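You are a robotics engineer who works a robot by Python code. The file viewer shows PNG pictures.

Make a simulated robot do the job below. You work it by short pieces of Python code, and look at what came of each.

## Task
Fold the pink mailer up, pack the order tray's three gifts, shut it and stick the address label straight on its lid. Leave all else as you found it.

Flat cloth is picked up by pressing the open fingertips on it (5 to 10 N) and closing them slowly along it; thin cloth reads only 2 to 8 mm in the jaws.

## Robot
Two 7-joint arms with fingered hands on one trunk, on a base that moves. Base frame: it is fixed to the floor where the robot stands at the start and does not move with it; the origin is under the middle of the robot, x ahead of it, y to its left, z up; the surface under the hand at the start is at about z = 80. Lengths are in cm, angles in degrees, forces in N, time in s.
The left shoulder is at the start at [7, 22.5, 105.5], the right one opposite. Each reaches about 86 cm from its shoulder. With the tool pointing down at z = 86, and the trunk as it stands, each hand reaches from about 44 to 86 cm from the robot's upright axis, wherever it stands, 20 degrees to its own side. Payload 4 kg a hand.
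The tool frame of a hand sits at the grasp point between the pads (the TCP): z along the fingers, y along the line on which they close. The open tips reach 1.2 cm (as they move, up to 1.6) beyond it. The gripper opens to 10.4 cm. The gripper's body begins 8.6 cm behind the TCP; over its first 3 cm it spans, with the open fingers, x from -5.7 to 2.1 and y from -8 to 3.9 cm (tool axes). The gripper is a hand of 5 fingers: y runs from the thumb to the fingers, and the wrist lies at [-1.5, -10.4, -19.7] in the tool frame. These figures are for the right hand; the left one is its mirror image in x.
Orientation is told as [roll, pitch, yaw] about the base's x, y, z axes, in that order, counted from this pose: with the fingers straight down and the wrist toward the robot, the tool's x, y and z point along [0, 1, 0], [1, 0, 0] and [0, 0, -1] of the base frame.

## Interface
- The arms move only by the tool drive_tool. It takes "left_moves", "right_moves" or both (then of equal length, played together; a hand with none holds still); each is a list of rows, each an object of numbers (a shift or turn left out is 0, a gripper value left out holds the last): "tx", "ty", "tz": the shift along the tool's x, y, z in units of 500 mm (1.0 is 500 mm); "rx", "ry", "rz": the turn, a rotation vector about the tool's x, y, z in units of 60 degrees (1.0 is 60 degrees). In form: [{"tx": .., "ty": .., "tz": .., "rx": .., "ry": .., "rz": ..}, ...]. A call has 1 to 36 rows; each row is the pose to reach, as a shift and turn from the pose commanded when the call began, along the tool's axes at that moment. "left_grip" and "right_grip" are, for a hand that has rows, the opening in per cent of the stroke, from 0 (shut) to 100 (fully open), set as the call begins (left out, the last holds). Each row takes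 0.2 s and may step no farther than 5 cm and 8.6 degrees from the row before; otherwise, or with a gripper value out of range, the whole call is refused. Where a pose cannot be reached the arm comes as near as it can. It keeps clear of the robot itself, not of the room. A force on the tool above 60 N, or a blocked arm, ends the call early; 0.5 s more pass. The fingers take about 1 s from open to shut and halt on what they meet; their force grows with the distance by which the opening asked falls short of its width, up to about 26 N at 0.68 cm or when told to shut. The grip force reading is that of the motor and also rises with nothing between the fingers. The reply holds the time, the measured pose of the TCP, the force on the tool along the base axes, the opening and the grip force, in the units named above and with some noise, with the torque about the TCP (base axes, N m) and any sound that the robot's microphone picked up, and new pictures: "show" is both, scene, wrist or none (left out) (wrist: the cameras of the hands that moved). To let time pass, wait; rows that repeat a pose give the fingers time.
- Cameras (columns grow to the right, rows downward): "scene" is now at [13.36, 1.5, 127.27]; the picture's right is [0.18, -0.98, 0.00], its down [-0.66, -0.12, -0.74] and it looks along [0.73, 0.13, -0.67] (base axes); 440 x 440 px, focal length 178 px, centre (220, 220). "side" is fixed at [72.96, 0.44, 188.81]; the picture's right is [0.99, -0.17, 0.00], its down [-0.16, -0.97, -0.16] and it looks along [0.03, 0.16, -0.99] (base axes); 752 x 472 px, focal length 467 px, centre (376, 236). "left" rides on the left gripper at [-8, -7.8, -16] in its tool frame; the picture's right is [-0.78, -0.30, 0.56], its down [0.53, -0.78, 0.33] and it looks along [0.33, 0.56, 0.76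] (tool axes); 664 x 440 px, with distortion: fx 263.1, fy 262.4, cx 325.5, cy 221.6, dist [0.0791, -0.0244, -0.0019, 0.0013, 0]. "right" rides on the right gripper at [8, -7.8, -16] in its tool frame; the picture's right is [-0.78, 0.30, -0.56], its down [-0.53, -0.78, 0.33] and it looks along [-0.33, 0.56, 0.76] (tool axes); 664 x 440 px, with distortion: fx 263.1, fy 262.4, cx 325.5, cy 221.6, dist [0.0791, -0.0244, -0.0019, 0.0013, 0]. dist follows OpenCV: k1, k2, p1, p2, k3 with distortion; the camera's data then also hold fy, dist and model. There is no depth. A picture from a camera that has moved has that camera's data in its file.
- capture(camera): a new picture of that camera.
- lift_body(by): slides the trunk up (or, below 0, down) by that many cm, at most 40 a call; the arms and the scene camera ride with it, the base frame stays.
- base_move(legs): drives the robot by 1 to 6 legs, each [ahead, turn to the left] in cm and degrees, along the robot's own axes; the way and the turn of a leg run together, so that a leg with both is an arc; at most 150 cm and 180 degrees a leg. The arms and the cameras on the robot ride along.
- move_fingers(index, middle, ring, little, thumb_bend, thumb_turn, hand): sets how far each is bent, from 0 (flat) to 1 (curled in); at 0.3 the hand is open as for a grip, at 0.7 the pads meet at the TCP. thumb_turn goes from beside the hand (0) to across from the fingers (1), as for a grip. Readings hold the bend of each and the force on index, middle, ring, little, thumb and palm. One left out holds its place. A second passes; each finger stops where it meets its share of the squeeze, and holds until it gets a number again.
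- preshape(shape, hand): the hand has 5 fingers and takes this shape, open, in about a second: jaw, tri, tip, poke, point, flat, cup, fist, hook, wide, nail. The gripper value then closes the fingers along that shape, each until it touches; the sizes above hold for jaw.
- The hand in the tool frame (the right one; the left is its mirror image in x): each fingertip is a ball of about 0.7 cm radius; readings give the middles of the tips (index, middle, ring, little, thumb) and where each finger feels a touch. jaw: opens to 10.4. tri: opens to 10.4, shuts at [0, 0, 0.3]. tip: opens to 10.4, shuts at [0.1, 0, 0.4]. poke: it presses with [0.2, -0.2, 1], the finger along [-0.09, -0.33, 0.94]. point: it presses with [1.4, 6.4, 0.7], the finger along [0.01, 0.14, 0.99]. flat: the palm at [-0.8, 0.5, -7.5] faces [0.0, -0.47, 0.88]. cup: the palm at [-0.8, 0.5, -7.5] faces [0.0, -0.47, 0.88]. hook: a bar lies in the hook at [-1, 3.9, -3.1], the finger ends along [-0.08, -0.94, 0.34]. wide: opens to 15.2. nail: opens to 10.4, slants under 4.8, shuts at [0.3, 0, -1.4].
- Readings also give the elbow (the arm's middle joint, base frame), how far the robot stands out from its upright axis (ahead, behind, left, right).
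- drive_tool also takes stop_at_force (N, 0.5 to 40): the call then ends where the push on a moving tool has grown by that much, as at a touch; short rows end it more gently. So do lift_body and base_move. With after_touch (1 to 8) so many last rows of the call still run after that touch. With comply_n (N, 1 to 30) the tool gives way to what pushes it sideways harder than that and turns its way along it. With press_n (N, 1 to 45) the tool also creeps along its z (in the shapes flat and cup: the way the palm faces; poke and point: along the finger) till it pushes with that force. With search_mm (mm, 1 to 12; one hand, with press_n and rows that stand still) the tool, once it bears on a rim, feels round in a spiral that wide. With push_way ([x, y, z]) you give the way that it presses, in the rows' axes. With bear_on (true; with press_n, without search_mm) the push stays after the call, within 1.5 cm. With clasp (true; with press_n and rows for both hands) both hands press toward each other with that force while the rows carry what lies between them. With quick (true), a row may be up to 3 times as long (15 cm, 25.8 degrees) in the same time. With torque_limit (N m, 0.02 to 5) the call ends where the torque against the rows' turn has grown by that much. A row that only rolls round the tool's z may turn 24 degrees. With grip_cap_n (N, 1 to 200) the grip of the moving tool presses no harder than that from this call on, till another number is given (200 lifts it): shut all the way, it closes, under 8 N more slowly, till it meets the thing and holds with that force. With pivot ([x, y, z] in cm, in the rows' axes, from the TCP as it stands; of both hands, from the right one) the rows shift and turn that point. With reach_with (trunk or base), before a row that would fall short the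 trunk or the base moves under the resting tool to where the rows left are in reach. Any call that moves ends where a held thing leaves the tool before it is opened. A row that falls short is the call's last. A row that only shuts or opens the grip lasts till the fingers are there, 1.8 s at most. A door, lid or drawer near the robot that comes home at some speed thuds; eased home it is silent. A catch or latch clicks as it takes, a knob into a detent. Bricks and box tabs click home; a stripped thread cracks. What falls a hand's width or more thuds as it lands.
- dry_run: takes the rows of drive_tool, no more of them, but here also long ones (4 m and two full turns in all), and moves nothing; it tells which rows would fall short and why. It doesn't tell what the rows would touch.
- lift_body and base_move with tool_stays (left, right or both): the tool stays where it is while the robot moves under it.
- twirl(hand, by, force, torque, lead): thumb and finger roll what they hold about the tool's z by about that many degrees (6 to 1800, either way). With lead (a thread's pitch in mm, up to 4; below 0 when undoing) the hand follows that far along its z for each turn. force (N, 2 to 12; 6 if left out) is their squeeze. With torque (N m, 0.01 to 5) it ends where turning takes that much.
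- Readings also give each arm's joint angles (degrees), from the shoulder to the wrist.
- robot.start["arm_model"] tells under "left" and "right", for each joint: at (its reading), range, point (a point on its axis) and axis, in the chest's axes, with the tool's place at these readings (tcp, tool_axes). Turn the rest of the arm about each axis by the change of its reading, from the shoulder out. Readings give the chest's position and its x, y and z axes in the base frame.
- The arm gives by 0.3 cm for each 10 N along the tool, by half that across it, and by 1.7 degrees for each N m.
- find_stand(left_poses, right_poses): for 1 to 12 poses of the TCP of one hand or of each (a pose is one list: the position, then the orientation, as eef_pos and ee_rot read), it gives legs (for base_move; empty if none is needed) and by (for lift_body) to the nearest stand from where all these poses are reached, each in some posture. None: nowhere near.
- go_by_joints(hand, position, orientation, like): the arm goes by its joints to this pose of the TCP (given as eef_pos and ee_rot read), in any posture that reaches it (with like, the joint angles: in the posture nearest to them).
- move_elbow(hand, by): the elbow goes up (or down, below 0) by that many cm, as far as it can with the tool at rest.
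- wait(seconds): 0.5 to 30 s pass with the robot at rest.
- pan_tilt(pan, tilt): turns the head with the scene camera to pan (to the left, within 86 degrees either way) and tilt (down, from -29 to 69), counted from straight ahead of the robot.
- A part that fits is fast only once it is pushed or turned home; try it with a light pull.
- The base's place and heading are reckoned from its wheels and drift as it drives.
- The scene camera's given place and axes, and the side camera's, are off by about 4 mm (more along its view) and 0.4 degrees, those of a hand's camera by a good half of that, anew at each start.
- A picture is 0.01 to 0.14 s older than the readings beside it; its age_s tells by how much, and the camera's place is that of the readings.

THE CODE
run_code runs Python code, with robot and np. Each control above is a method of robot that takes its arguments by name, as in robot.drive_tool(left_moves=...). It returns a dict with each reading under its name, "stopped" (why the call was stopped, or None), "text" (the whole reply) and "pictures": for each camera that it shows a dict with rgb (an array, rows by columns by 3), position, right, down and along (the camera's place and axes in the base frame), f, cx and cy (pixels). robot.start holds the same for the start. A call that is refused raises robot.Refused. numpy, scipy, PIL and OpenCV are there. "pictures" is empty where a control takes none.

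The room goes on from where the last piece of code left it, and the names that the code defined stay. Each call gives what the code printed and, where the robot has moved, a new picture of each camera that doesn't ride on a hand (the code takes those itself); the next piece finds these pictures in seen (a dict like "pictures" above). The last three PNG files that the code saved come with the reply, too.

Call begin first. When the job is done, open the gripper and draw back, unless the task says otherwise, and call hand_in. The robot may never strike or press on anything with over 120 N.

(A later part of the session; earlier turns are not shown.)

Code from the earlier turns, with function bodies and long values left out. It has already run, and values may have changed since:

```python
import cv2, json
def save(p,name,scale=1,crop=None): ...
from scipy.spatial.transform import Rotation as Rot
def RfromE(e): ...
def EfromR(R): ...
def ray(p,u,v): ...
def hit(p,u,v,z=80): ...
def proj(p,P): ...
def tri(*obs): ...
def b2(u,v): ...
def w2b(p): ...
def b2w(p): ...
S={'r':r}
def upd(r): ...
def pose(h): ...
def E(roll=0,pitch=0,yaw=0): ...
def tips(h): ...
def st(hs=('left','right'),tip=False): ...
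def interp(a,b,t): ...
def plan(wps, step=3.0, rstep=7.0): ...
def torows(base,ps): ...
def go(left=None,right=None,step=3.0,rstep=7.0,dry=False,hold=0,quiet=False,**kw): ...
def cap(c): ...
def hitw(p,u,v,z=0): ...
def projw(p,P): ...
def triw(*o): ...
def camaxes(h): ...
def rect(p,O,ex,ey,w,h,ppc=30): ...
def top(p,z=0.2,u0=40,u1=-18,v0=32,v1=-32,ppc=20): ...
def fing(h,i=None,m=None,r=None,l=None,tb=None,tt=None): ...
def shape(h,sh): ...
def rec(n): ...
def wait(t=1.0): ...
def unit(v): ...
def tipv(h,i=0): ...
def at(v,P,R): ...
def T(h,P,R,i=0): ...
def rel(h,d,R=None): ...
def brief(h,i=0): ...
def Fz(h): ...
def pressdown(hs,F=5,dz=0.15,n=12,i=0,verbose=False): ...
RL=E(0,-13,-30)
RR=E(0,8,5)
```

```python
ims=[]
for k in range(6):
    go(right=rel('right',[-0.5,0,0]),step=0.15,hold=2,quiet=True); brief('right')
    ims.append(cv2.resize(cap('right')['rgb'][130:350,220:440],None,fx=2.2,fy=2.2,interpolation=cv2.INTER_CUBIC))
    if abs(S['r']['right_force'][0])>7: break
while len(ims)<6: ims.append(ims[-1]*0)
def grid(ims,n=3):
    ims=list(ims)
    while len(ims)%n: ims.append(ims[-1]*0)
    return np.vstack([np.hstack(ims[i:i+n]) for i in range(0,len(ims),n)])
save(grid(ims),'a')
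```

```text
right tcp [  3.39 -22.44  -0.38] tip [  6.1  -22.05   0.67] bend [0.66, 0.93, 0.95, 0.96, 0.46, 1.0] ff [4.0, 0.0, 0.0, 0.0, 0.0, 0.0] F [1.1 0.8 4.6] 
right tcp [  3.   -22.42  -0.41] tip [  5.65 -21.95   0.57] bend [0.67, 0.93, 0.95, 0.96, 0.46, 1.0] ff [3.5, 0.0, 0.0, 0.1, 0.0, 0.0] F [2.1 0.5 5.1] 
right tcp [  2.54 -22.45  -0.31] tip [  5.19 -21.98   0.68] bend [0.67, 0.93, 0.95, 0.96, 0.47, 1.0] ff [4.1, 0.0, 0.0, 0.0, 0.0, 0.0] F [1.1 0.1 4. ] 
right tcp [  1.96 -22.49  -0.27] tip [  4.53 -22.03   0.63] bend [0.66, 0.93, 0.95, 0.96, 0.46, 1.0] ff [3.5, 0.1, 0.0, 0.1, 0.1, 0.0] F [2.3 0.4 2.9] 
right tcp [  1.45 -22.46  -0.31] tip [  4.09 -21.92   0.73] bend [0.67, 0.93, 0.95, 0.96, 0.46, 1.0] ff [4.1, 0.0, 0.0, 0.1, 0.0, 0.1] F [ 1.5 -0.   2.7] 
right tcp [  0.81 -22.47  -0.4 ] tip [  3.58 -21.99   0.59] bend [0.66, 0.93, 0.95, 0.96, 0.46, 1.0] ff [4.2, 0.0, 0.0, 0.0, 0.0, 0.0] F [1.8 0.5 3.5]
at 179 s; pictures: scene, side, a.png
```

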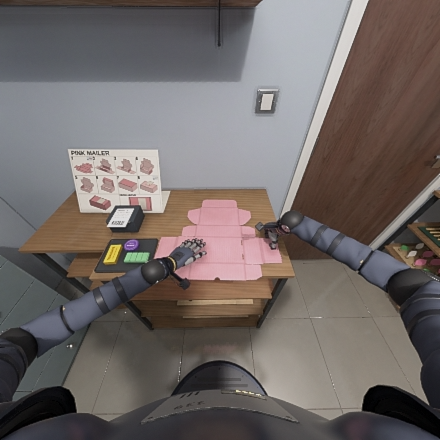

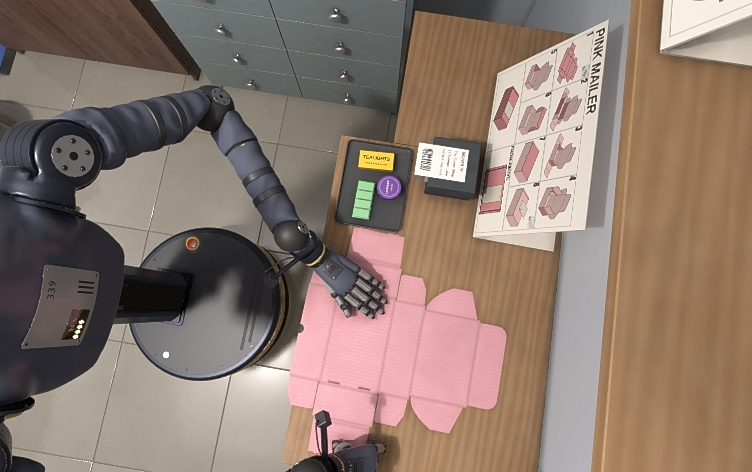

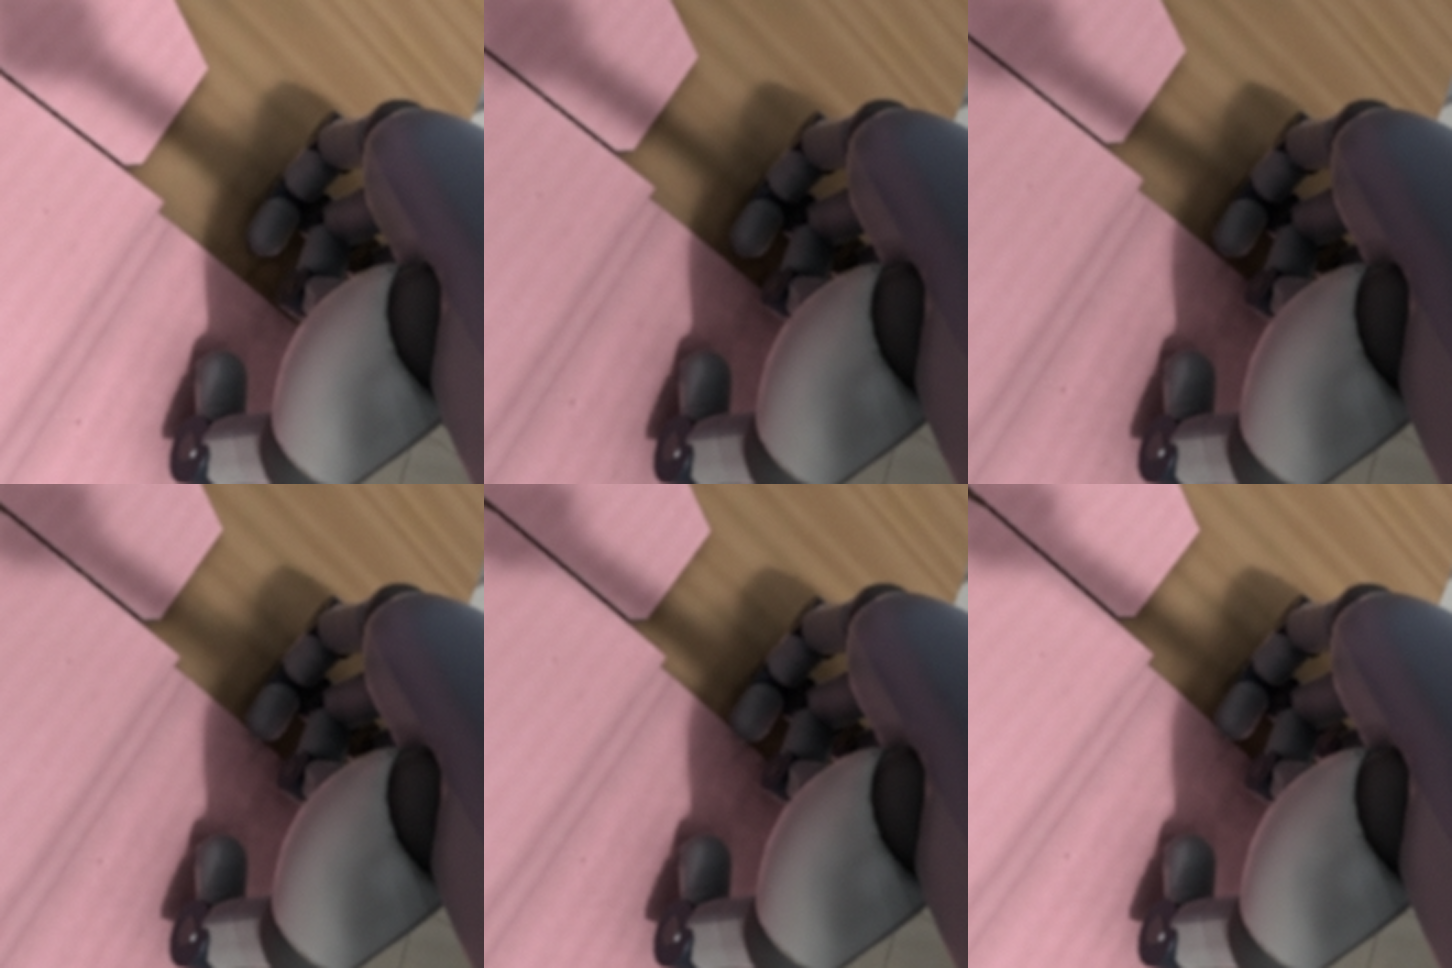

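```python
go(left=rel('left',[0,0,7]),right=[rel('right',[0.6,0,7])],quiet=True)
shape('left','point'); shape('right','point'); wait(1.5); print(tipv('left'),tipv('right'))
RL=E(0,15,-10); RR=E(0,15,10)
go(left=[T('left',[7,20.5,8],RL),T('left',[7,20.5,1.3],RL)],right=[T('right',[5,-20.5,8],RR),T('right',[5,-20.5,1.3],RR)],step=2,quiet=True)
pressdown(['left','right'],1.5,dz=0.15)
save(top(cap('side'),u0=35,u1=-25,ppc=14),'a')
save(np.hstack([cap('left')['rgb'],cap('right')['rgb']]),'b')
```

```text
[-1.4   6.32  0.03] [1.48 6.25 0.03]
left tcp [ 1.19 22.85  2.12] tip [ 6.96 20.41  0.49] bend [0.29, 1.0, 1.0, 1.0, 0.99, 0.88] ff [2.1, 0.1, 0.1, 0.0, 0.0, 0.0] F [-0.2 -0.9  2.3] 
right tcp [ -0.79 -23.17   2.18] tip [  4.9  -20.8    0.55] bend [0.29, 1.0, 1.0, 1.0, 0.98, 0.87] ff [2.5, 0.0, 0.0, 0.1, 0.0, 0.1] F [-0.2 -1.6  2.4]
at 193 s; pictures: scene, side, a.png, b.png
```

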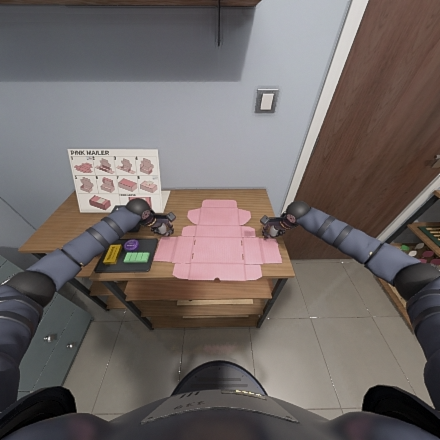

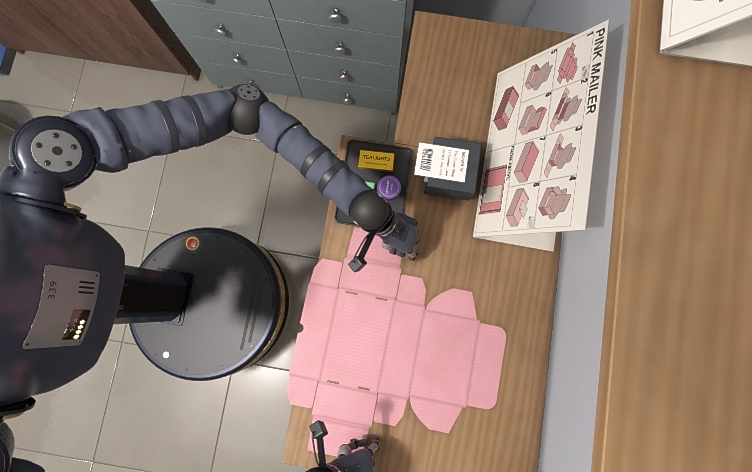

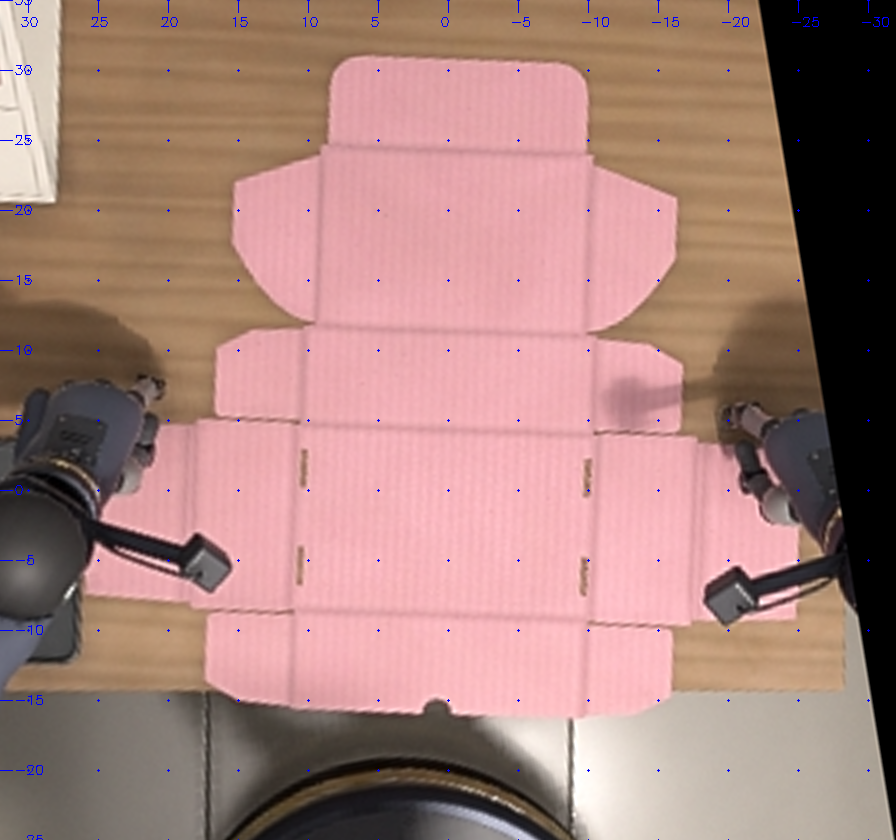

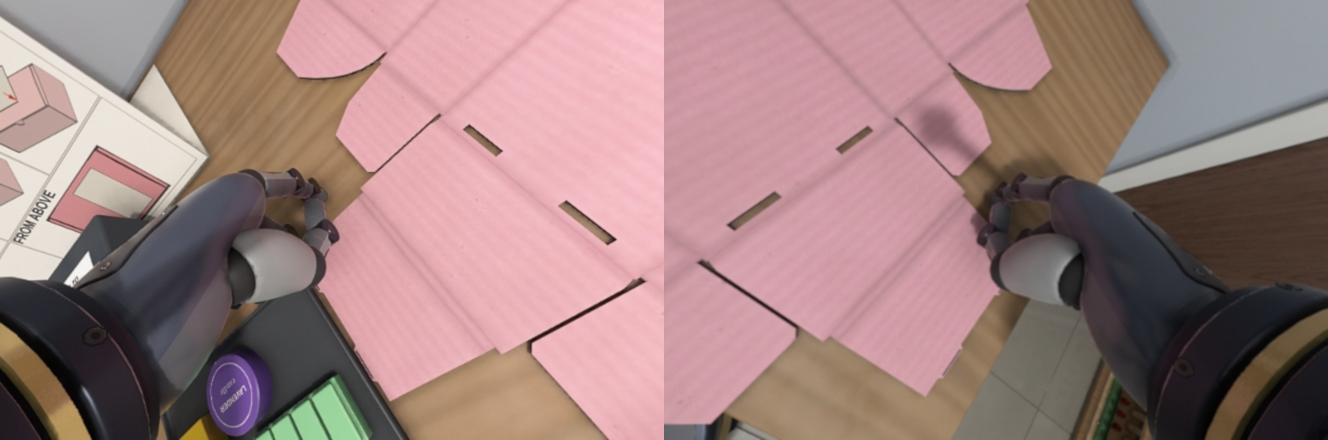

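```python
go(left=[rel('left',[-3.3,-0.2,0]),rel('left',[-7,-0.7,0])],right=[rel('right',[-1.3,-0.2,0]),rel('right',[-5,-0.7,0])],step=0.4,hold=1,quiet=True); brief('left'); brief('right')
save(top(cap('side'),u0=35,u1=-25,ppc=14),'a')
```

```text
left tcp [-5.89 22.17  2.36] tip [-0.37 19.86  0.69] bend [0.3, 1.0, 1.0, 1.0, 0.99, 0.88] ff [3.1, 0.0, 0.1, 0.1, 0.0, 0.0] F [-0.1  0.7  2.6] 
right tcp [ -5.86 -23.99   2.27] tip [ -0.18 -21.57   0.74] bend [0.29, 1.0, 1.0, 1.0, 0.98, 0.87] ff [3.2, 0.1, 0.0, 0.0, 0.0, 0.0] F [-0.  -0.5  2.8]
at 197 s; pictures: scene, side, a.png
```

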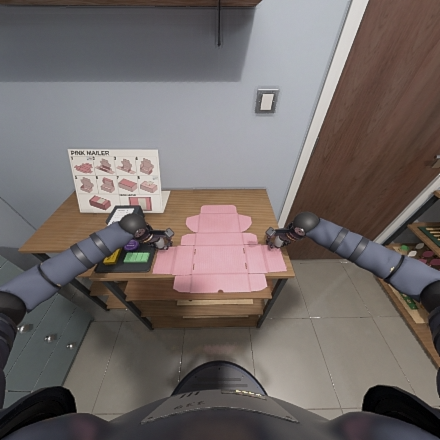

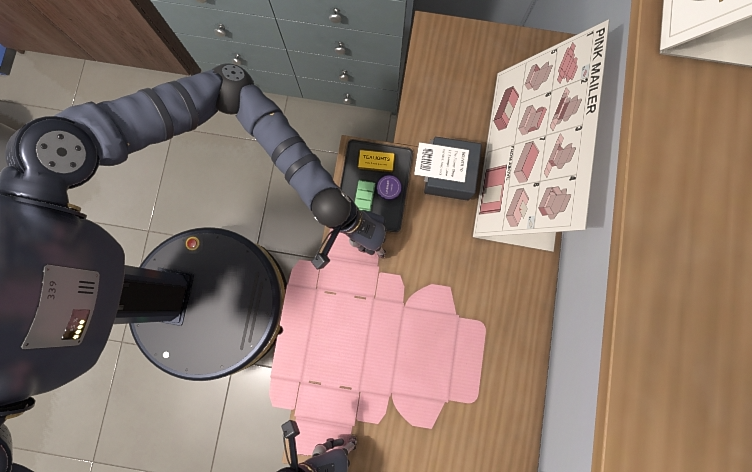

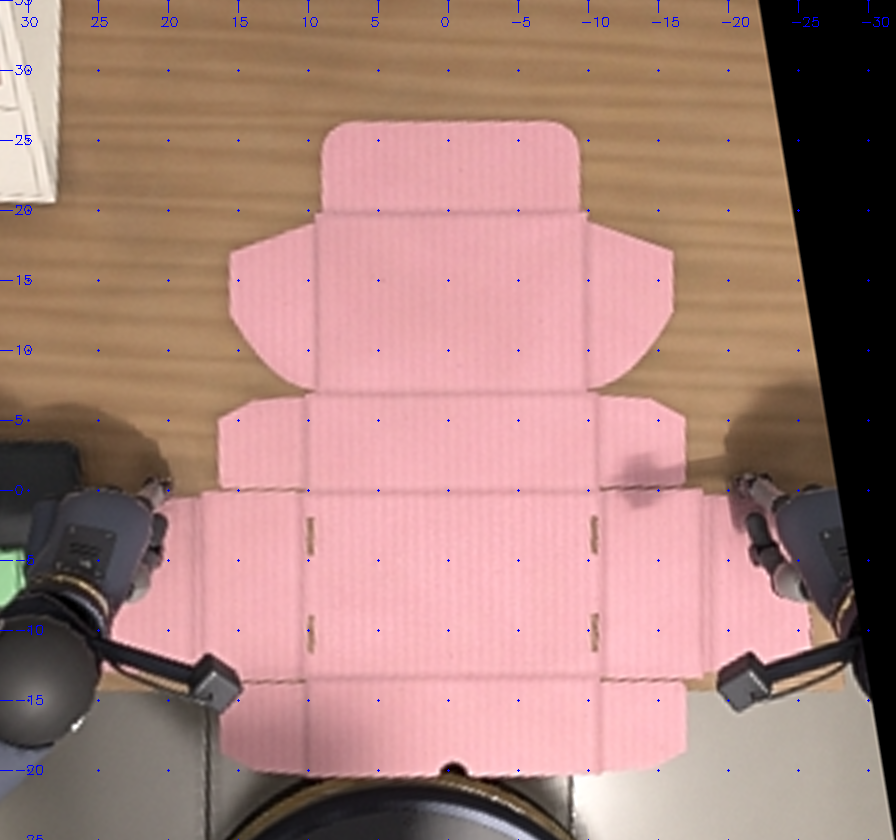

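```python
go(left=rel('left',[0.5,0,6]),right=rel('right',[0.5,0,8]),quiet=True)
RL=E(0,20,-75)
go(left=[T('left',[-4,4,6],RL),T('left',[-4,4,1.2],RL)],step=2,quiet=True)
pressdown('left',6,dz=0.15)
shape('right','flat'); wait(1.5)
RR=E(0,-15,22)
d=go(right=[T('right',[-23,-5,8],RR,1),T('right',[-23,-5,-3],RR,1),T('right',[-18.5,-4,-3],RR,1)],dry=True)
```

```text
left tcp [-4.17  9.91  3.09] tip [-4.06  3.97  1.01] bend [0.29, 1.0, 1.0, 1.0, 0.99, 0.88] ff [7.7, 0.1, 0.0, 0.0, 0.1, 0.0] F [-0.5  2.4  7.5] 
right hand would fall short: row 9, 10, 11 (row 9: joint 4 at its end (1 is at the shoulder); short by 2.0 cm and 2.0 degrees; another posture of the arm reaches the last pose; with reach_with the robot looks for a place from which the rows are in reach)
right fingertips at the last pose, as now bent (base frame): [[49.8, -2.0, 77.3], [51.0, -4.2, 77.1], [50.2, -6.5, 77.3], [47.9, -8.8, 77.9], [45.3, 0.6, 78.5]]
at 207 s; pictures: scene, side
```

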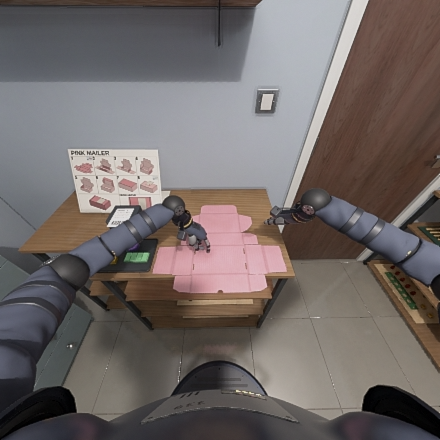

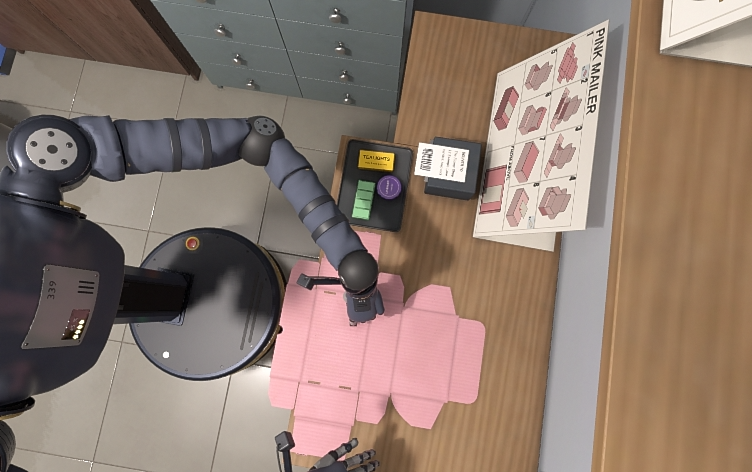

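```python
RR=E(0,-15,25)
path=[T('right',[-18,-24,6],E(0,0,25),1),T('right',[-24,-22,2],E(0,-8,25),1),T('right',[-24,-14,-3],RR,1),T('right',[-23,-4,-3],RR,1),T('right',[-18.3,-3,-3],RR,1)]
d=go(right=path,dry=True)
if 'every row' in d['text']:
    go(right=path,step=2); st('right',True)
    save(np.hstack([cap('left')['rgb'],cap('right')['rgb']]),'b')
```

```text
every row is in reach
right fingertips at the last pose, as now bent (base frame): [[50.2, -1.2, 77.3], [51.5, -3.3, 77.1], [50.9, -5.6, 77.3], [48.7, -8.1, 77.9], [45.6, 1.2, 78.5]]
  > right joints allow a turn about the tool's z of: [120.0, -90.0]
right p [-27.58  -6.23  -7.51] e [  0.1 -14.7  24.8] F [0.1 0.4 0.4] w 0.0 gf 0.0 ff [0.0, 0.1, 0.0, 0.1, 0.0, 0.0] q [17, 43, -86, 121, -31, -58, 77] elb [-46. -44.  16.]
  > right joints allow a turn about the tool's z of: [120.0, -90.0]
right p [-27.58  -6.23  -7.51] e [  0.1 -14.7  24.8] F [0.1 0.4 0.4] w 0.0 gf 0.0 ff [0.0, 0.1, 0.0, 0.1, 0.0, 0.0] q [17, 43, -86, 121, -31, -58, 77] elb [-46. -44.  16.]
   tips [[-20.2, -1.45, -2.75], [-18.34, -3.11, -2.93], [-18.13, -5.47, -2.72], [-19.44, -8.46, -2.08], [-25.39, -0.8, -1.55]] bend [0.0, 0.0, 0.0, 0.0, 0.7, 0.0]
at 214 s; pictures: scene, side, b.png
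```

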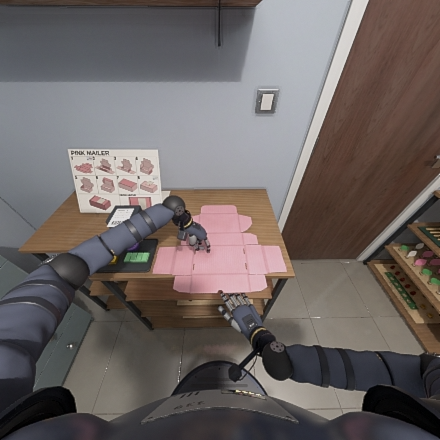

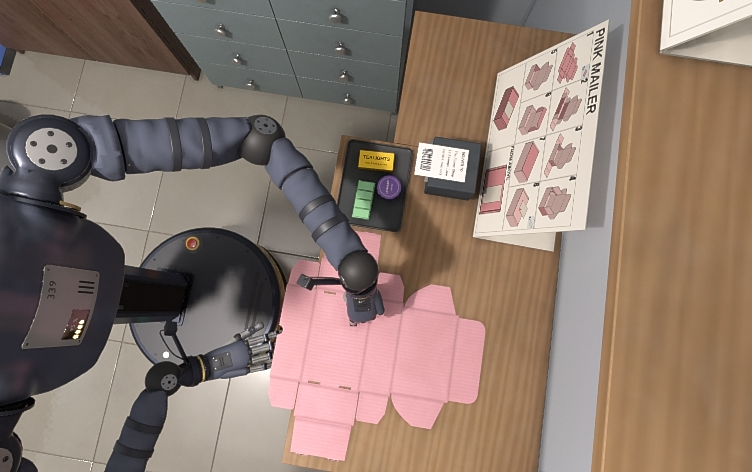

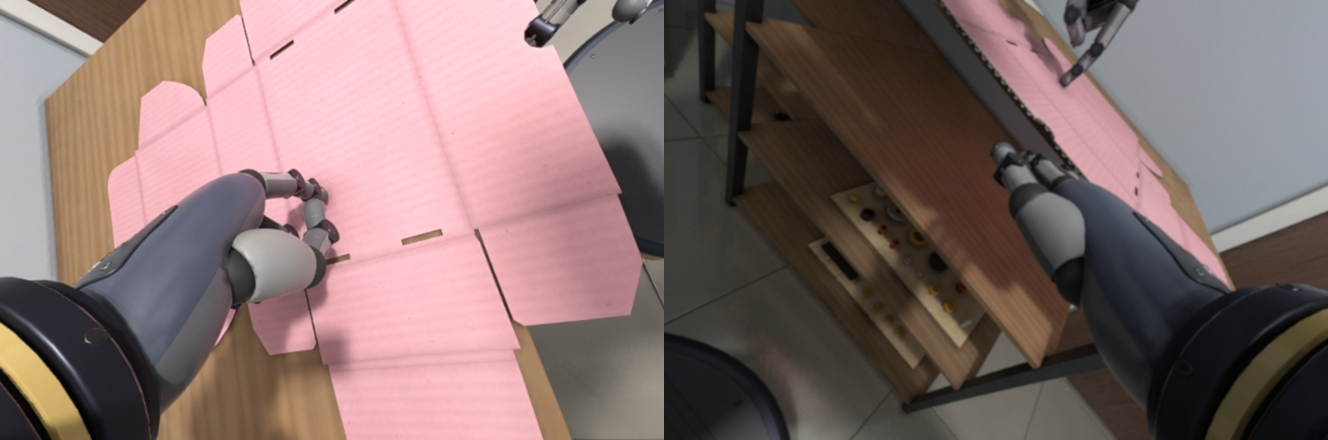

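```python
def arcpt(c,out,th,r,off=0.85):
    # c crease point, out: horizontal unit vector of the flat panel, th fold angle; point on outer side
    t=np.radians(th); out=np.array(out,float); z=np.array([0,0,1.])
    return np.array(c,float)+r*(out*np.cos(t)+z*np.sin(t))+off*(out*np.sin(t)-z*np.cos(t))
cF=[-13.45,-3,0.1]
ims=[]
for ths in [(0,15,30),(45,60),(75,90)]:
    go(right=[T('right',arcpt(cF,[-1,0,0],t,5),RR,1) for t in ths],step=0.6,hold=3,quiet=True); brief('right',1); brief('left')
    ims.append(cap('left')['rgb'])
go(right=[T('right',arcpt(cF,[-1,0,0],t,5),RR,1) for t in (75,60,45,30)]+[T('right',[-23,-3,1.5],RR,1)],step=0.8,hold=3,quiet=True); brief('right',1)
pl=cap('left'); ims.append(pl['rgb'])
save(grid(ims,2),'a')
```

```text
right tcp [-27.33  -6.13  -2.84] tip [-18.16  -3.09   1.24] bend [0.0, 0.01, 0.0, 0.0, 0.7, 0.0] ff [0.0, 0.0, 3.0, 0.0, 0.0, 0.1] F [-0.4 -0.1 -3.3] 
left tcp [-4.15  9.96  3.45] tip [-3.98  4.02  1.41] bend [0.29, 1.0, 1.0, 1.0, 0.99, 0.88] ff [13.1, 0.0, 0.1, 0.0, 0.0, 0.0] F [ 0.4  3.4 12.9] 
right tcp [-26.01  -6.05   0.07] tip [-16.92  -3.11   3.96] bend [0.0, 0.02, 0.01, 0.0, 0.7, 0.0] ff [0.0, 0.0, 5.9, 0.0, 0.0, 0.1] F [-2.9 -2.3 -5.1] 
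left tcp [-4.    9.92  3.57] tip [-3.74  3.67  1.75] bend [0.28, 1.0, 1.0, 1.0, 0.99, 0.88] ff [18.1, 0.0, 0.1, 0.1, 0.0, 0.0] F [ 1.3  4.2 17.7] 
right tcp [-23.53  -5.77   1.17] tip [-14.54  -2.87   5.37] bend [0.0, 0.01, 0.02, 0.0, 0.7, 0.0] ff [0.0, 0.4, 8.3, 0.0, 0.0, 0.0] F [-8.2 -4.1 -2.8] 
left tcp [-3.79  9.86  3.73] tip [-3.25  3.51  1.91] bend [0.27, 1.0, 1.0, 1.0, 0.99, 0.88] ff [18.4, 0.0, 0.1, 0.0, 0.0, 0.0] F [ 8.1  2.3 17.1] 
right tcp [-31.76  -6.23  -2.59] tip [-22.62  -3.04   1.48] bend [0.0, 0.01, 0.0, 0.0, 0.7, 0.0] ff [0.0, 0.1, 0.0, 0.0, 0.0, 0.0] F [-0.2 -0.2 -0.8]
at 226 s; pictures: scene, side, a.png
```

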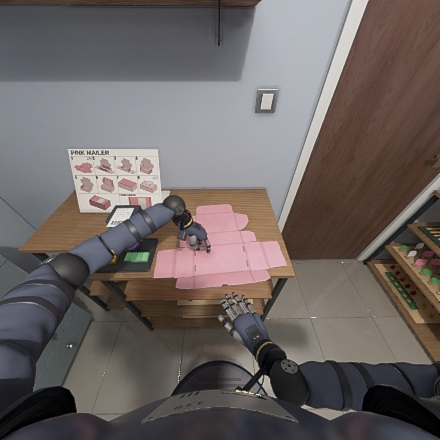

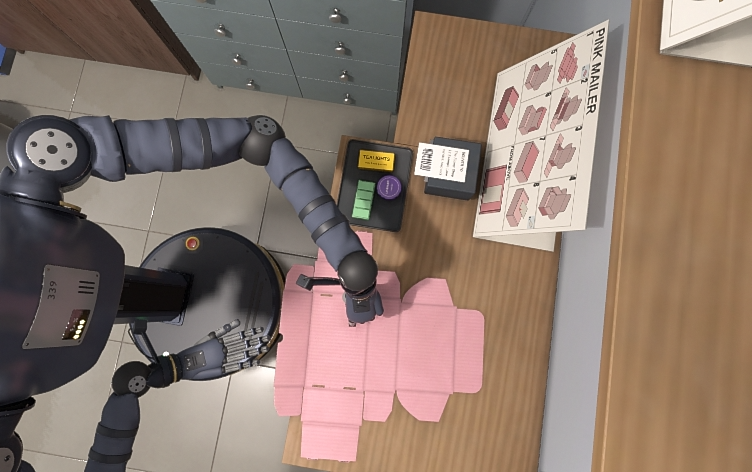

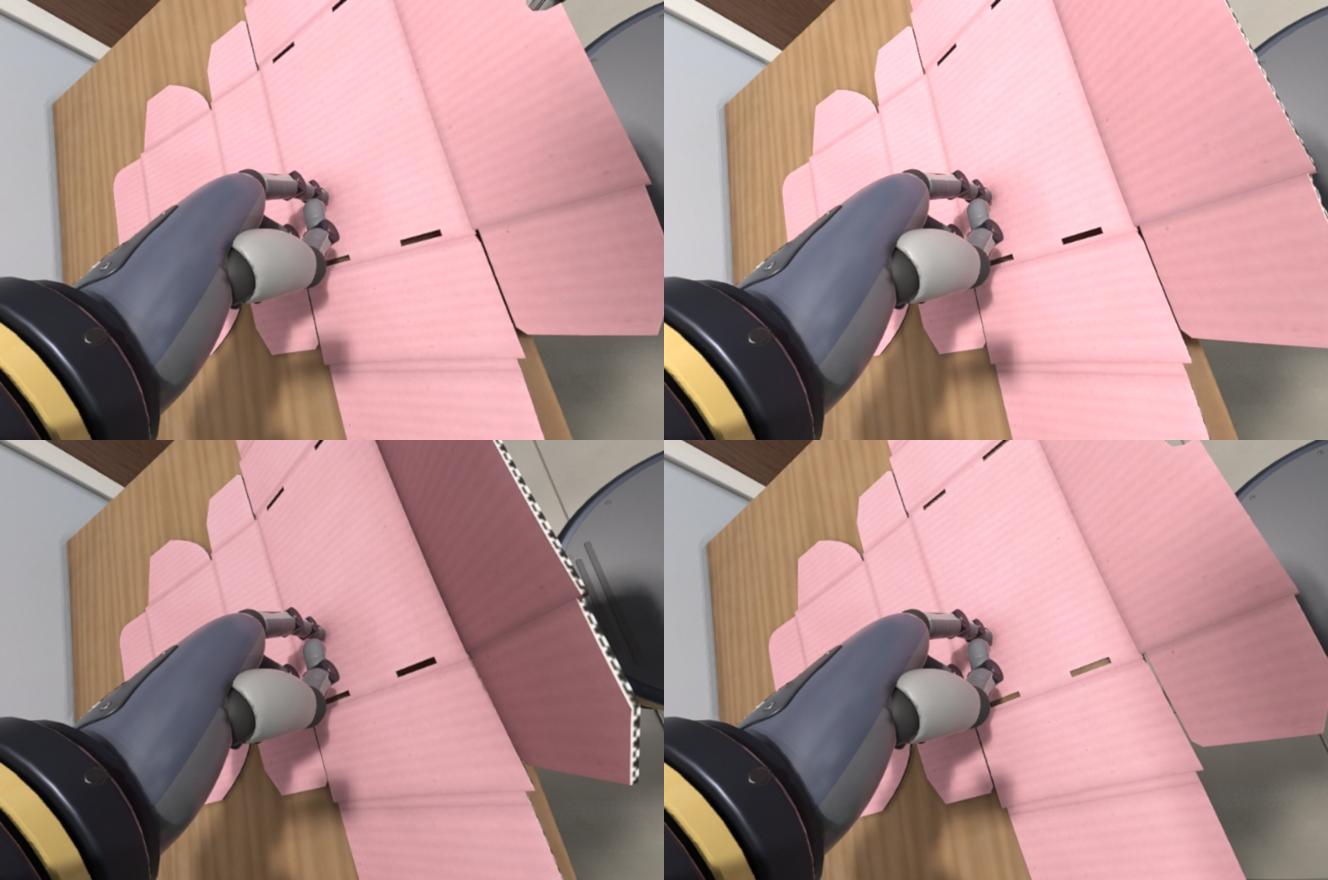

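```python
def mir(P): return [(x,-y) for x,y in P]
PAN={}
def addp(n,par,h0,h1,poly): PAN[n]=dict(par=par,h0=np.array([*h0,0.]),h1=np.array([*h1,0.]),poly=np.array([[x,y,0.] for x,y in poly]))
A=6.68
addp('base',None,(0,0),(0,1),[(-A,-10.75),(A,-10.75),(A,10.75),(-A,10.75)])
addp('front','base',(-A,0),(-A,1),[(-A,-10.5),(-A,10.5),(-13.65,10.5),(-13.65,1),(-12.7,0),(-13.65,-1),(-13.65,-10.5)])
addp('back','base',(A,1),(A,0),[(A,-10.5),(A,10.5),(13.65,10.5),(13.65,-10.5)])
addp('lid','back',(13.65,1),(13.65,0),[(13.65,-9.65),(13.65,9.65),(26.55,9.65),(26.55,-9.65)])
addp('tuck','lid',(26.55,1),(26.55,0),[(26.55,-9.2),(26.55,9.2),(31.3,9.2),(32.6,8.7),(33.1,7.4),(33.1,-7.4),(32.6,-8.7),(31.3,-9.2)])
for sg,sfx in((1,'L'),(-1,'R')):
    def ad(n,par,y,poly): addp(n+sfx,par,(0,y*sg),(sg,y*sg),poly if sg>0 else mir(poly))
    ad('earF','front',10.45,[(-7.0,10.45),(-7.15,16.4),(-7.45,16.65),(-11.9,16.65),(-13.25,14.3),(-13.45,10.45)])
    ad('earB','back',10.45,[(7.0,10.45),(7.15,16.4),(7.45,16.65),(11.9,16.65),(13.25,14.3),(13.45,10.45)])
    ad('side','base',10.75,[(-A,10.75),(-A,17.8),(A,17.8),(A,10.75)])
    ad('spine','side'+sfx,17.8,[(-6.35,17.8),(-6.35,18.5),(6.35,18.5),(6.35,17.8)])
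    ad('inner','spine'+sfx,18.5,[(-6.35,18.5),(-6.0,25.35),(6.0,25.35),(6.35,18.5)])
    ad('wing','lid',9.65,[(13.95,9.65),(14.2,11),(15.2,12.6),(17,14.3),(19.4,15.85),(23.7,15.85),(25.8,9.65)])
def frames(X):
    Fm={}
    for n,d in PAN.items():
        M=np.eye(4)
        if d['par'] is None:
            M[:3,:3]=Rot.from_euler('xyz',[X.get('roll',0),X.get('pitch',0),X.get('yaw',0)],degrees=True).as_matrix(); M[:3,3]=[X.get('u',0),X.get('v',0),X.get('z',0.12)]
        else:
            R=Rot.from_rotvec(unit(d['h1']-d['h0'])*np.radians(X.get(n,0))).as_matrix()
            M[:3,:3]=R; M[:3,3]=d['h0']-R@d['h0']; M=Fm[d['par']]@M
        Fm[n]=M
    return Fm
def pp(X,n,P):
    M=frames(X)[n]; P=np.array(P,float)
    if P.shape[-1]==2: P=np.concatenate([P,np.zeros(P.shape[:-1]+(1,))],-1)
    return P@M[:3,:3].T+M[:3,3]
def overlay(p,X,sc=2,only=None,crop=None):
    im=cv2.resize(p['rgb'],None,fx=sc,fy=sc,interpolation=cv2.INTER_CUBIC); Fm=frames(X)
    for n,d in PAN.items():
        if only and n not in only: continue
        P=d['poly']@Fm[n][:3,:3].T+Fm[n][:3,3]
        Q=np.concatenate([np.linspace(P[i],P[(i+1)%len(P)],8) for i in range(len(P))])
        dv=w2b(Q)-p['position']; ok=(dv@p['along'])>0.5*np.linalg.norm(dv,axis=1)
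        uv=(projw(p,Q)+.5)*sc-.5
        for i in range(len(Q)-1):
            if ok[i] and ok[i+1]: cv2.line(im,tuple((uv[i]*8).astype(int).tolist()),tuple((uv[i+1]*8).astype(int).tolist()),(0,90,255),1,cv2.LINE_AA,3)
    if crop: im=im[int(crop[1]*sc):int(crop[3]*sc),int(crop[0]*sc):int(crop[2]*sc)]
    return im
from scipy.optimize import least_squares
def fit(X,keys,obs):
    # obs: (pic,panel,(x,y),(u,v))
    def res(a):
        Y=dict(X);Y.update(zip(keys,a))
        return np.concatenate([projw(p,pp(Y,n,P))[0]-np.array(uv) for p,n,P,uv in obs])
    o=least_squares(res,[X.get(k,0) for k in keys]); Y=dict(X);Y.update({k:round(float(v),2) for k,v in zip(keys,o.x)})
    print({k:Y[k] for k in keys},'res',np.abs(o.fun).reshape(-1,2).max(1).round(1)); return Y
ps=cap('side')
X=dict(u=-7,v=-1,yaw=7,front=25)
X=fit(X,['u','v','yaw'],[(ps,'base',(-3.5,10.15),(326.5,295.3)),(ps,'base',(-3.5,-10.15),(318.5,386.3)),(ps,'base',(3.5,-10.15),(349.5,388.5))])
save(overlay(pl,X),'a'); save(overlay(ps,X,4,crop=(250,210,510,472)),'b')
```

```text
{'u': -6.55, 'v': -0.75, 'yaw': 5.07} res [0.  0.1 0.1]
at 226 s; pictures: a.png, b.png
```

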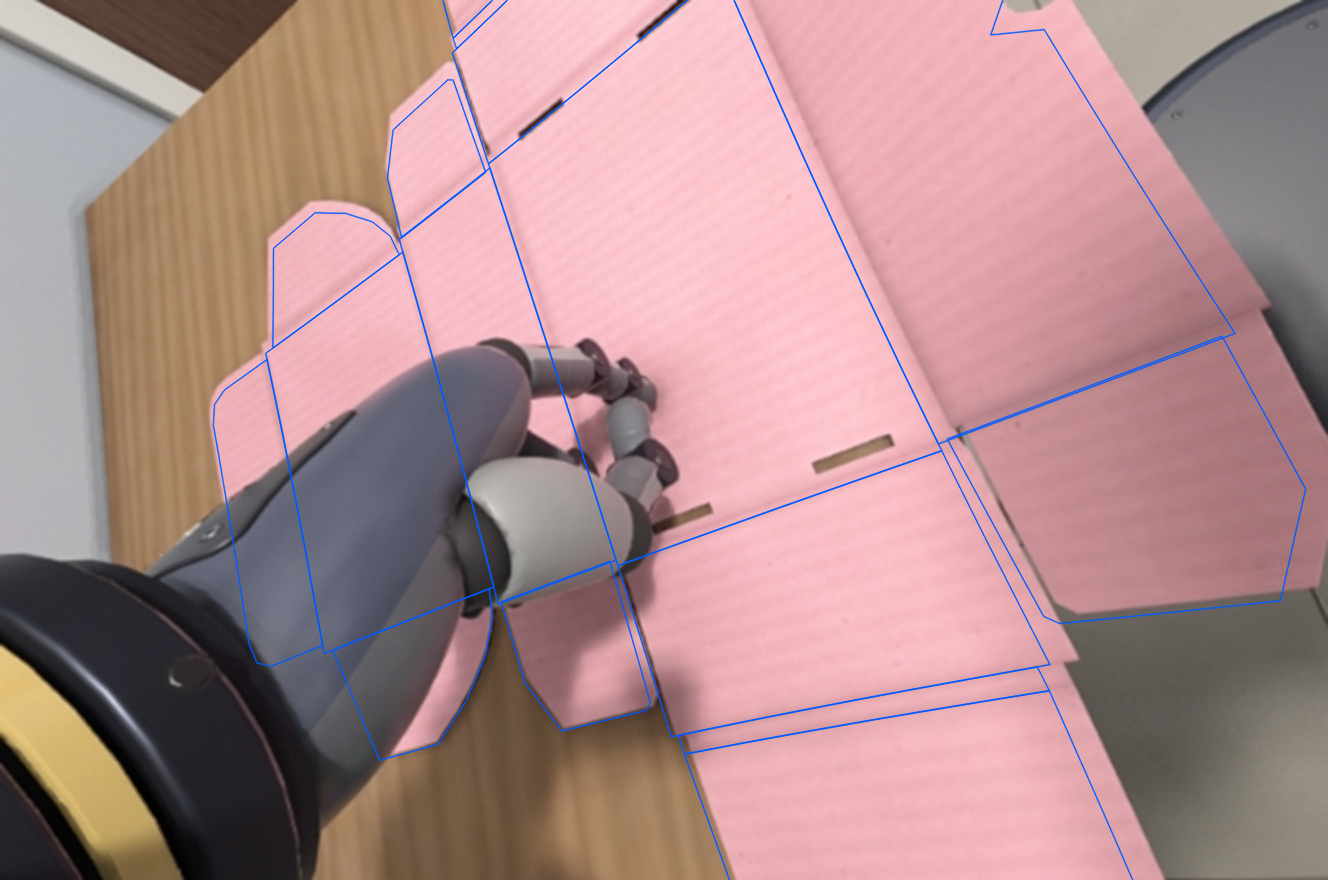

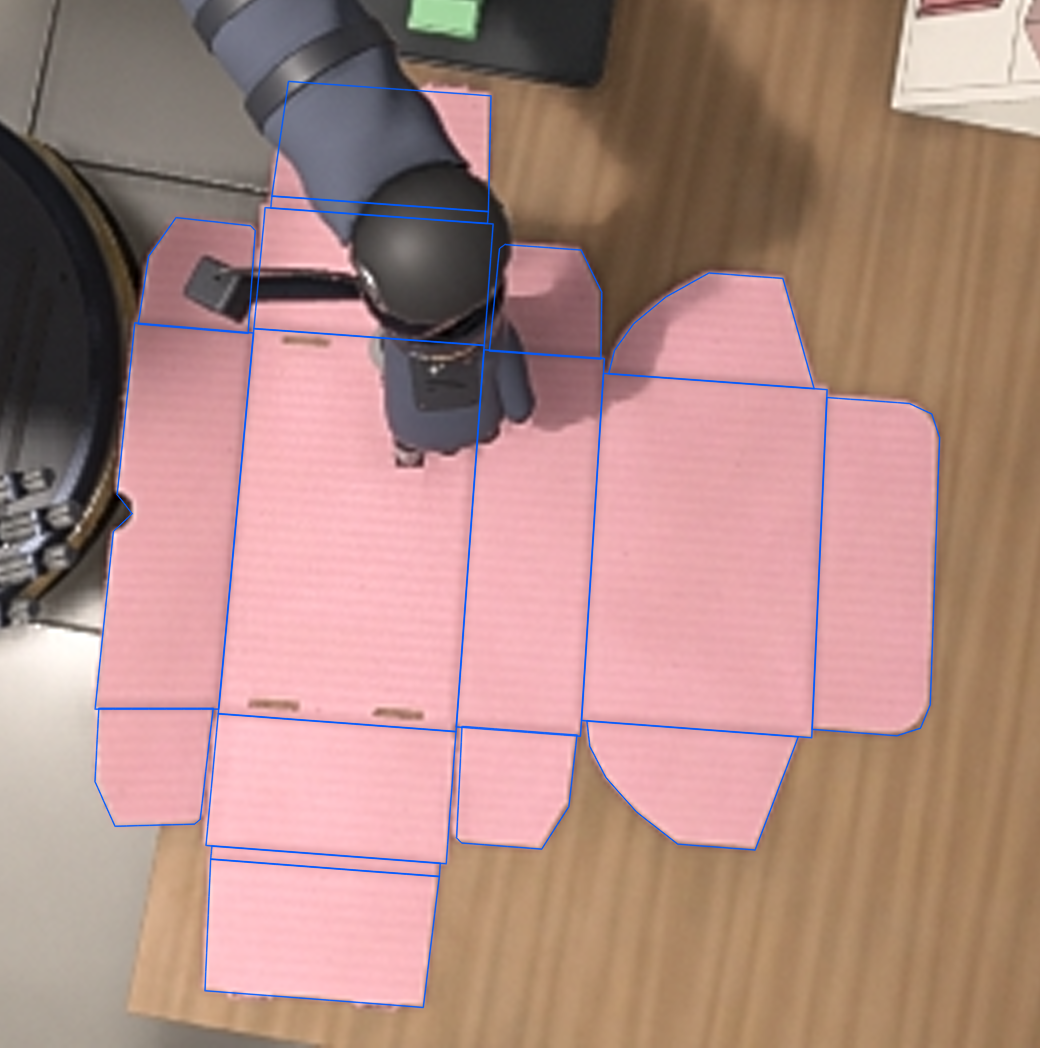

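```python
def Bp(P): return pp(X,'base',np.array(P,float))-np.array([0,0,X.get('z',0.12)])
def BE(roll=0,pitch=0,yaw=0): return E(roll,pitch,yaw+X['yaw'])
go(left=rel('left',[0,0,6]),quiet=True)
shape('left','jaw'); go(left=(None,None),left_grip=100,hold=8,quiet=True); print(S['r']['left_fingertips'])
RL=BE(0,0,-90)
go(left=[(Bp([3,0.5,6]),RL),(Bp([3,0.5,1.6]),RL)],step=2); 
pressdown('left',8,dz=0.15,verbose=True)
pl=cap('left'); save(overlay(pl,X),'a')
```

```text
[[-0.64, 5.72, 0.3], [1.14, 5.96, 0.33], [2.67, 6.02, 0.06], [4.22, 5.41, -1.8], [-0.04, -5.98, 0.06]]
  > left joints allow a turn about the tool's z of: [60.0, -150.0]
left p [-3.4   0.1   1.71] e [  0.1   0.2 -85.1] F [-0.9  0.4  0.2] w 9.69 gf 0.3 ff [0.0, 0.0, 0.0, 0.0, 0.1, 0.0] q [52, 18, -59, 72, 76, -65, -47] elb [-26.  31.  21.]
left tcp [-3.44 -0.01  1.63] tip [-3.59 -5.77  1.31] bend [0.31, 0.3, 0.3, 0.32, 0.34, 0.97] ff [0.1, 0.0, 0.1, 0.0, 0.1, 0.0] F [-0.7  0.2 -0.6] 
left tcp [-3.47  0.07  1.5 ] tip [-3.61 -5.68  1.18] bend [0.31, 0.3, 0.3, 0.31, 0.34, 0.97] ff [0.1, 0.0, 0.0, 0.0, 0.1, 0.0] F [-0.3 -0.   0.3] 
left tcp [-3.47  0.03  1.46] tip [-3.61 -5.73  1.17] bend [0.31, 0.3, 0.3, 0.31, 0.34, 0.97] ff [0.1, 1.6, 0.0, 0.1, 0.1, 0.0] F [0.3 0.5 0.9] 
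left tcp [-3.5   0.01  1.41] tip [-3.65 -5.75  1.14] bend [0.31, 0.3, 0.3, 0.31, 0.34, 0.97] ff [0.0, 3.4, 0.0, 0.1, 0.0, 0.1] F [-0.6  1.6  3.2] 
left tcp [-3.49 -0.01  1.39] tip [-3.65 -5.77  1.15] bend [0.31, 0.3, 0.3, 0.31, 0.34, 0.97] ff [0.0, 6.5, 0.0, 0.0, 0.0, 0.0] F [-0.7  1.9  6.4] 
left tcp [-3.5  -0.01  1.37] tip [-3.65 -5.77  1.14] bend [0.31, 0.3, 0.3, 0.31, 0.34, 0.97] ff [0.0, 7.2, 0.0, 0.0, 0.0, 0.0] F [-1.2  3.1  7.2] 
left tcp [-3.54 -0.01  1.33] tip [-3.69 -5.77  1.13] bend [0.31, 0.3, 0.3, 0.31, 0.34, 0.97] ff [0.1, 10.3, 0.0, 0.0, 0.2, 0.0] F [-1.6  3.2 11. ] 
left tcp [-3.54 -0.01  1.33] tip [-3.69 -5.77  1.13] bend [0.31, 0.3, 0.3, 0.31, 0.34, 0.97] ff [0.1, 10.3, 0.0, 0.0, 0.2, 0.0] F [-1.6  3.2 11. ]
at 239 s; pictures: scene, side, a.png
```

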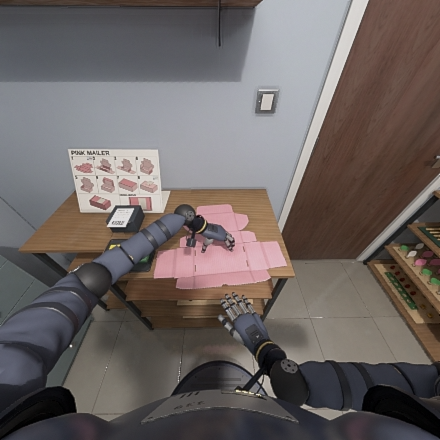

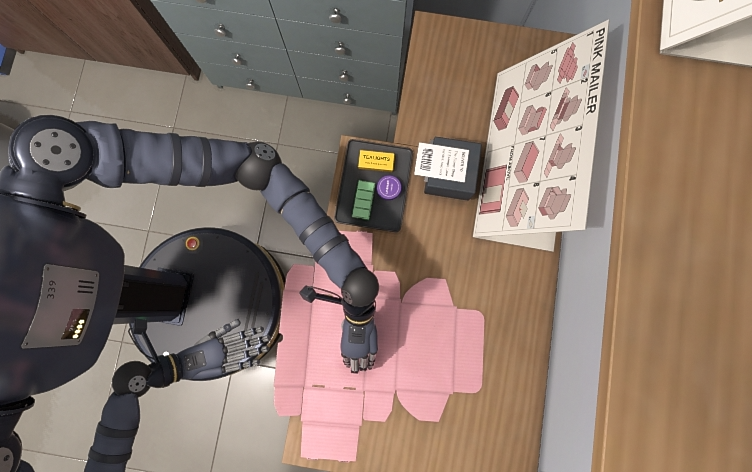

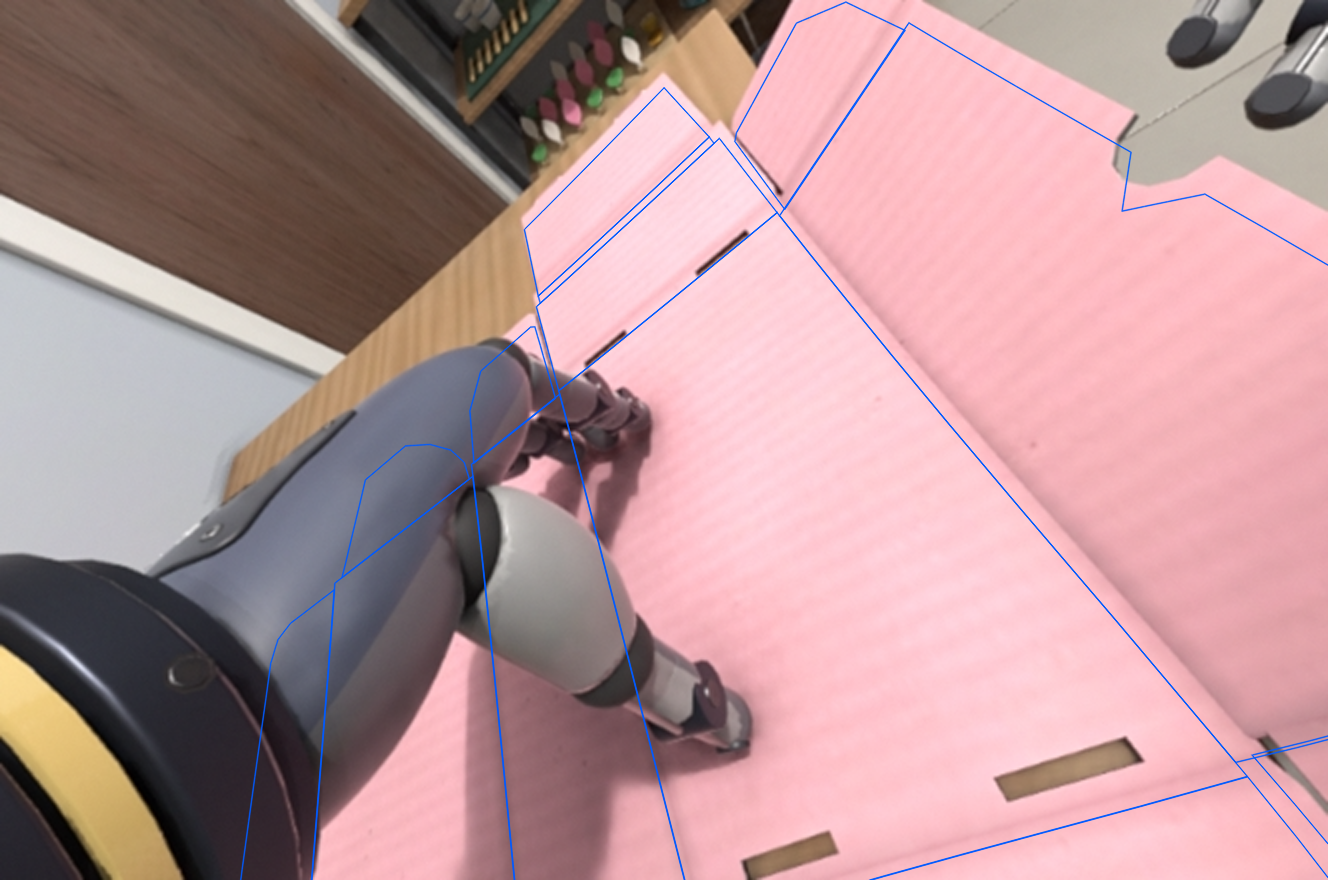

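```python
def rotT(h,axis,deg):  # turn about a tool axis
    return pose(h)[1]@Rot.from_rotvec(unit(axis)*np.radians(deg)).as_matrix()
def balance(h,F=18,n=10):
    for k in range(n):
        ff=S['r'][h+'_finger forces']; a=sum(ff[:4]); b=ff[4]
        if a>0.36*F and b>0.36*F and a+b>0.9*F: break
        da=np.clip((F/2-a)*0.03,-0.2,0.2); db=np.clip((F/2-b)*0.03,-0.2,0.2)
        tp=tips(h); span=np.linalg.norm(tp[1]-tp[4])
        go(**{h:(pose(h)[0]+[0,0,-(da+db)/2],rotT(h,[1,0,0],np.degrees((da-db)/span)))},hold=2,quiet=True)
    brief(h)
balance('left',20)
RR=BE(0,-10,20)
def cpt(n,s=0):  # crease point & outward direction of a base-hinged panel
    c={'front':([-A,s],[-1,0]),'back':([A,s],[1,0]),'sideL':([s,10.75],[0,1]),'sideR':([s,-10.75],[0,-1])}[n]
    P=pp(X,'base',c[0]); return P,pp(X,'base',np.add(c[0],c[1]))-P
c,o=cpt('front',0.5)
go(right=[T('right',arcpt(c,o,5,9),RR,1),T('right',arcpt(c,o,5,5.2),RR,1)],step=1,quiet=True)
ims=[]
for ths in [(20,35,50),(60,70),(80,90),(100,110)]:
    go(right=[T('right',arcpt(c,o,t,5.2),RR,1) for t in ths],step=0.6,hold=3,quiet=True); brief('right',1); brief('left')
    ims.append(cap('left')['rgb'])
save(grid(ims,2),'a')
```

```text
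left tcp [-3.5  -0.09  1.32] tip [-3.65 -5.85  1.23] bend [0.31, 0.31, 0.3, 0.31, 0.38, 0.97] ff [0.1, 8.6, 0.0, 0.1, 9.6, 0.0] F [ 0.2 -0.6 18.1] 
right tcp [-26.45  -4.37   0.44] tip [-16.99  -1.11   3.61] bend [0.0, 0.01, 0.01, 0.0, 0.7, 0.0] ff [0.1, 0.0, 4.6, 0.1, 0.0, 0.0] F [-2.7  0.2 -3. ] 
left tcp [-3.51 -0.26  1.39] tip [-3.64 -6.02  1.25] bend [0.31, 0.3, 0.3, 0.31, 0.38, 0.97] ff [0.1, 8.8, 0.0, 0.1, 11.1, 0.1] F [-1.   1.3 19.5] 
right tcp [-25.4   -4.29   1.33] tip [-15.93  -1.03   4.49] bend [0.0, 0.01, 0.01, 0.0, 0.7, 0.0] ff [0.0, 0.1, 4.9, 0.0, 0.0, 0.0] F [-4.5  1.1 -4.3] 
left tcp [-3.33 -0.08  1.44] tip [-3.44 -5.84  1.29] bend [0.31, 0.3, 0.3, 0.31, 0.38, 0.97] ff [0.0, 8.8, 0.0, 0.0, 13.0, 0.1] F [-0.1  1.8 22.1] 
right tcp [-23.39  -4.29   2.38] tip [-14.02  -1.05   5.82] bend [0.0, 0.01, 0.0, 0.0, 0.7, 0.0] ff [0.0, 0.0, 2.8, 0.1, 0.0, 0.1] F [-3.1  0.2 -0.8] 
left tcp [-3.35 -0.14  1.23] tip [-3.46 -5.9   1.12] bend [0.31, 0.3, 0.3, 0.31, 0.38, 0.97] ff [0.0, 8.9, 0.0, 0.1, 9.4, 0.1] F [ 0.6  1.7 18. ] 
right tcp [-21.72  -3.92   2.21] tip [-11.96  -0.48   6.4 ] bend [0.0, 0.0, 0.0, 0.0, 0.7, 0.0] ff [0.1, 3.0, 0.0, 0.0, 0.0, 0.1] F [-2.5 -0.8  0.7] 
left tcp [-3.36 -0.14  1.21] tip [-3.48 -5.9   1.06] bend [0.31, 0.3, 0.3, 0.31, 0.37, 0.97] ff [0.0, 7.3, 0.0, 0.1, 10.6, 0.0] F [ 1.1  1.4 18.5]
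at 260 s; pictures: scene, side, a.png
```

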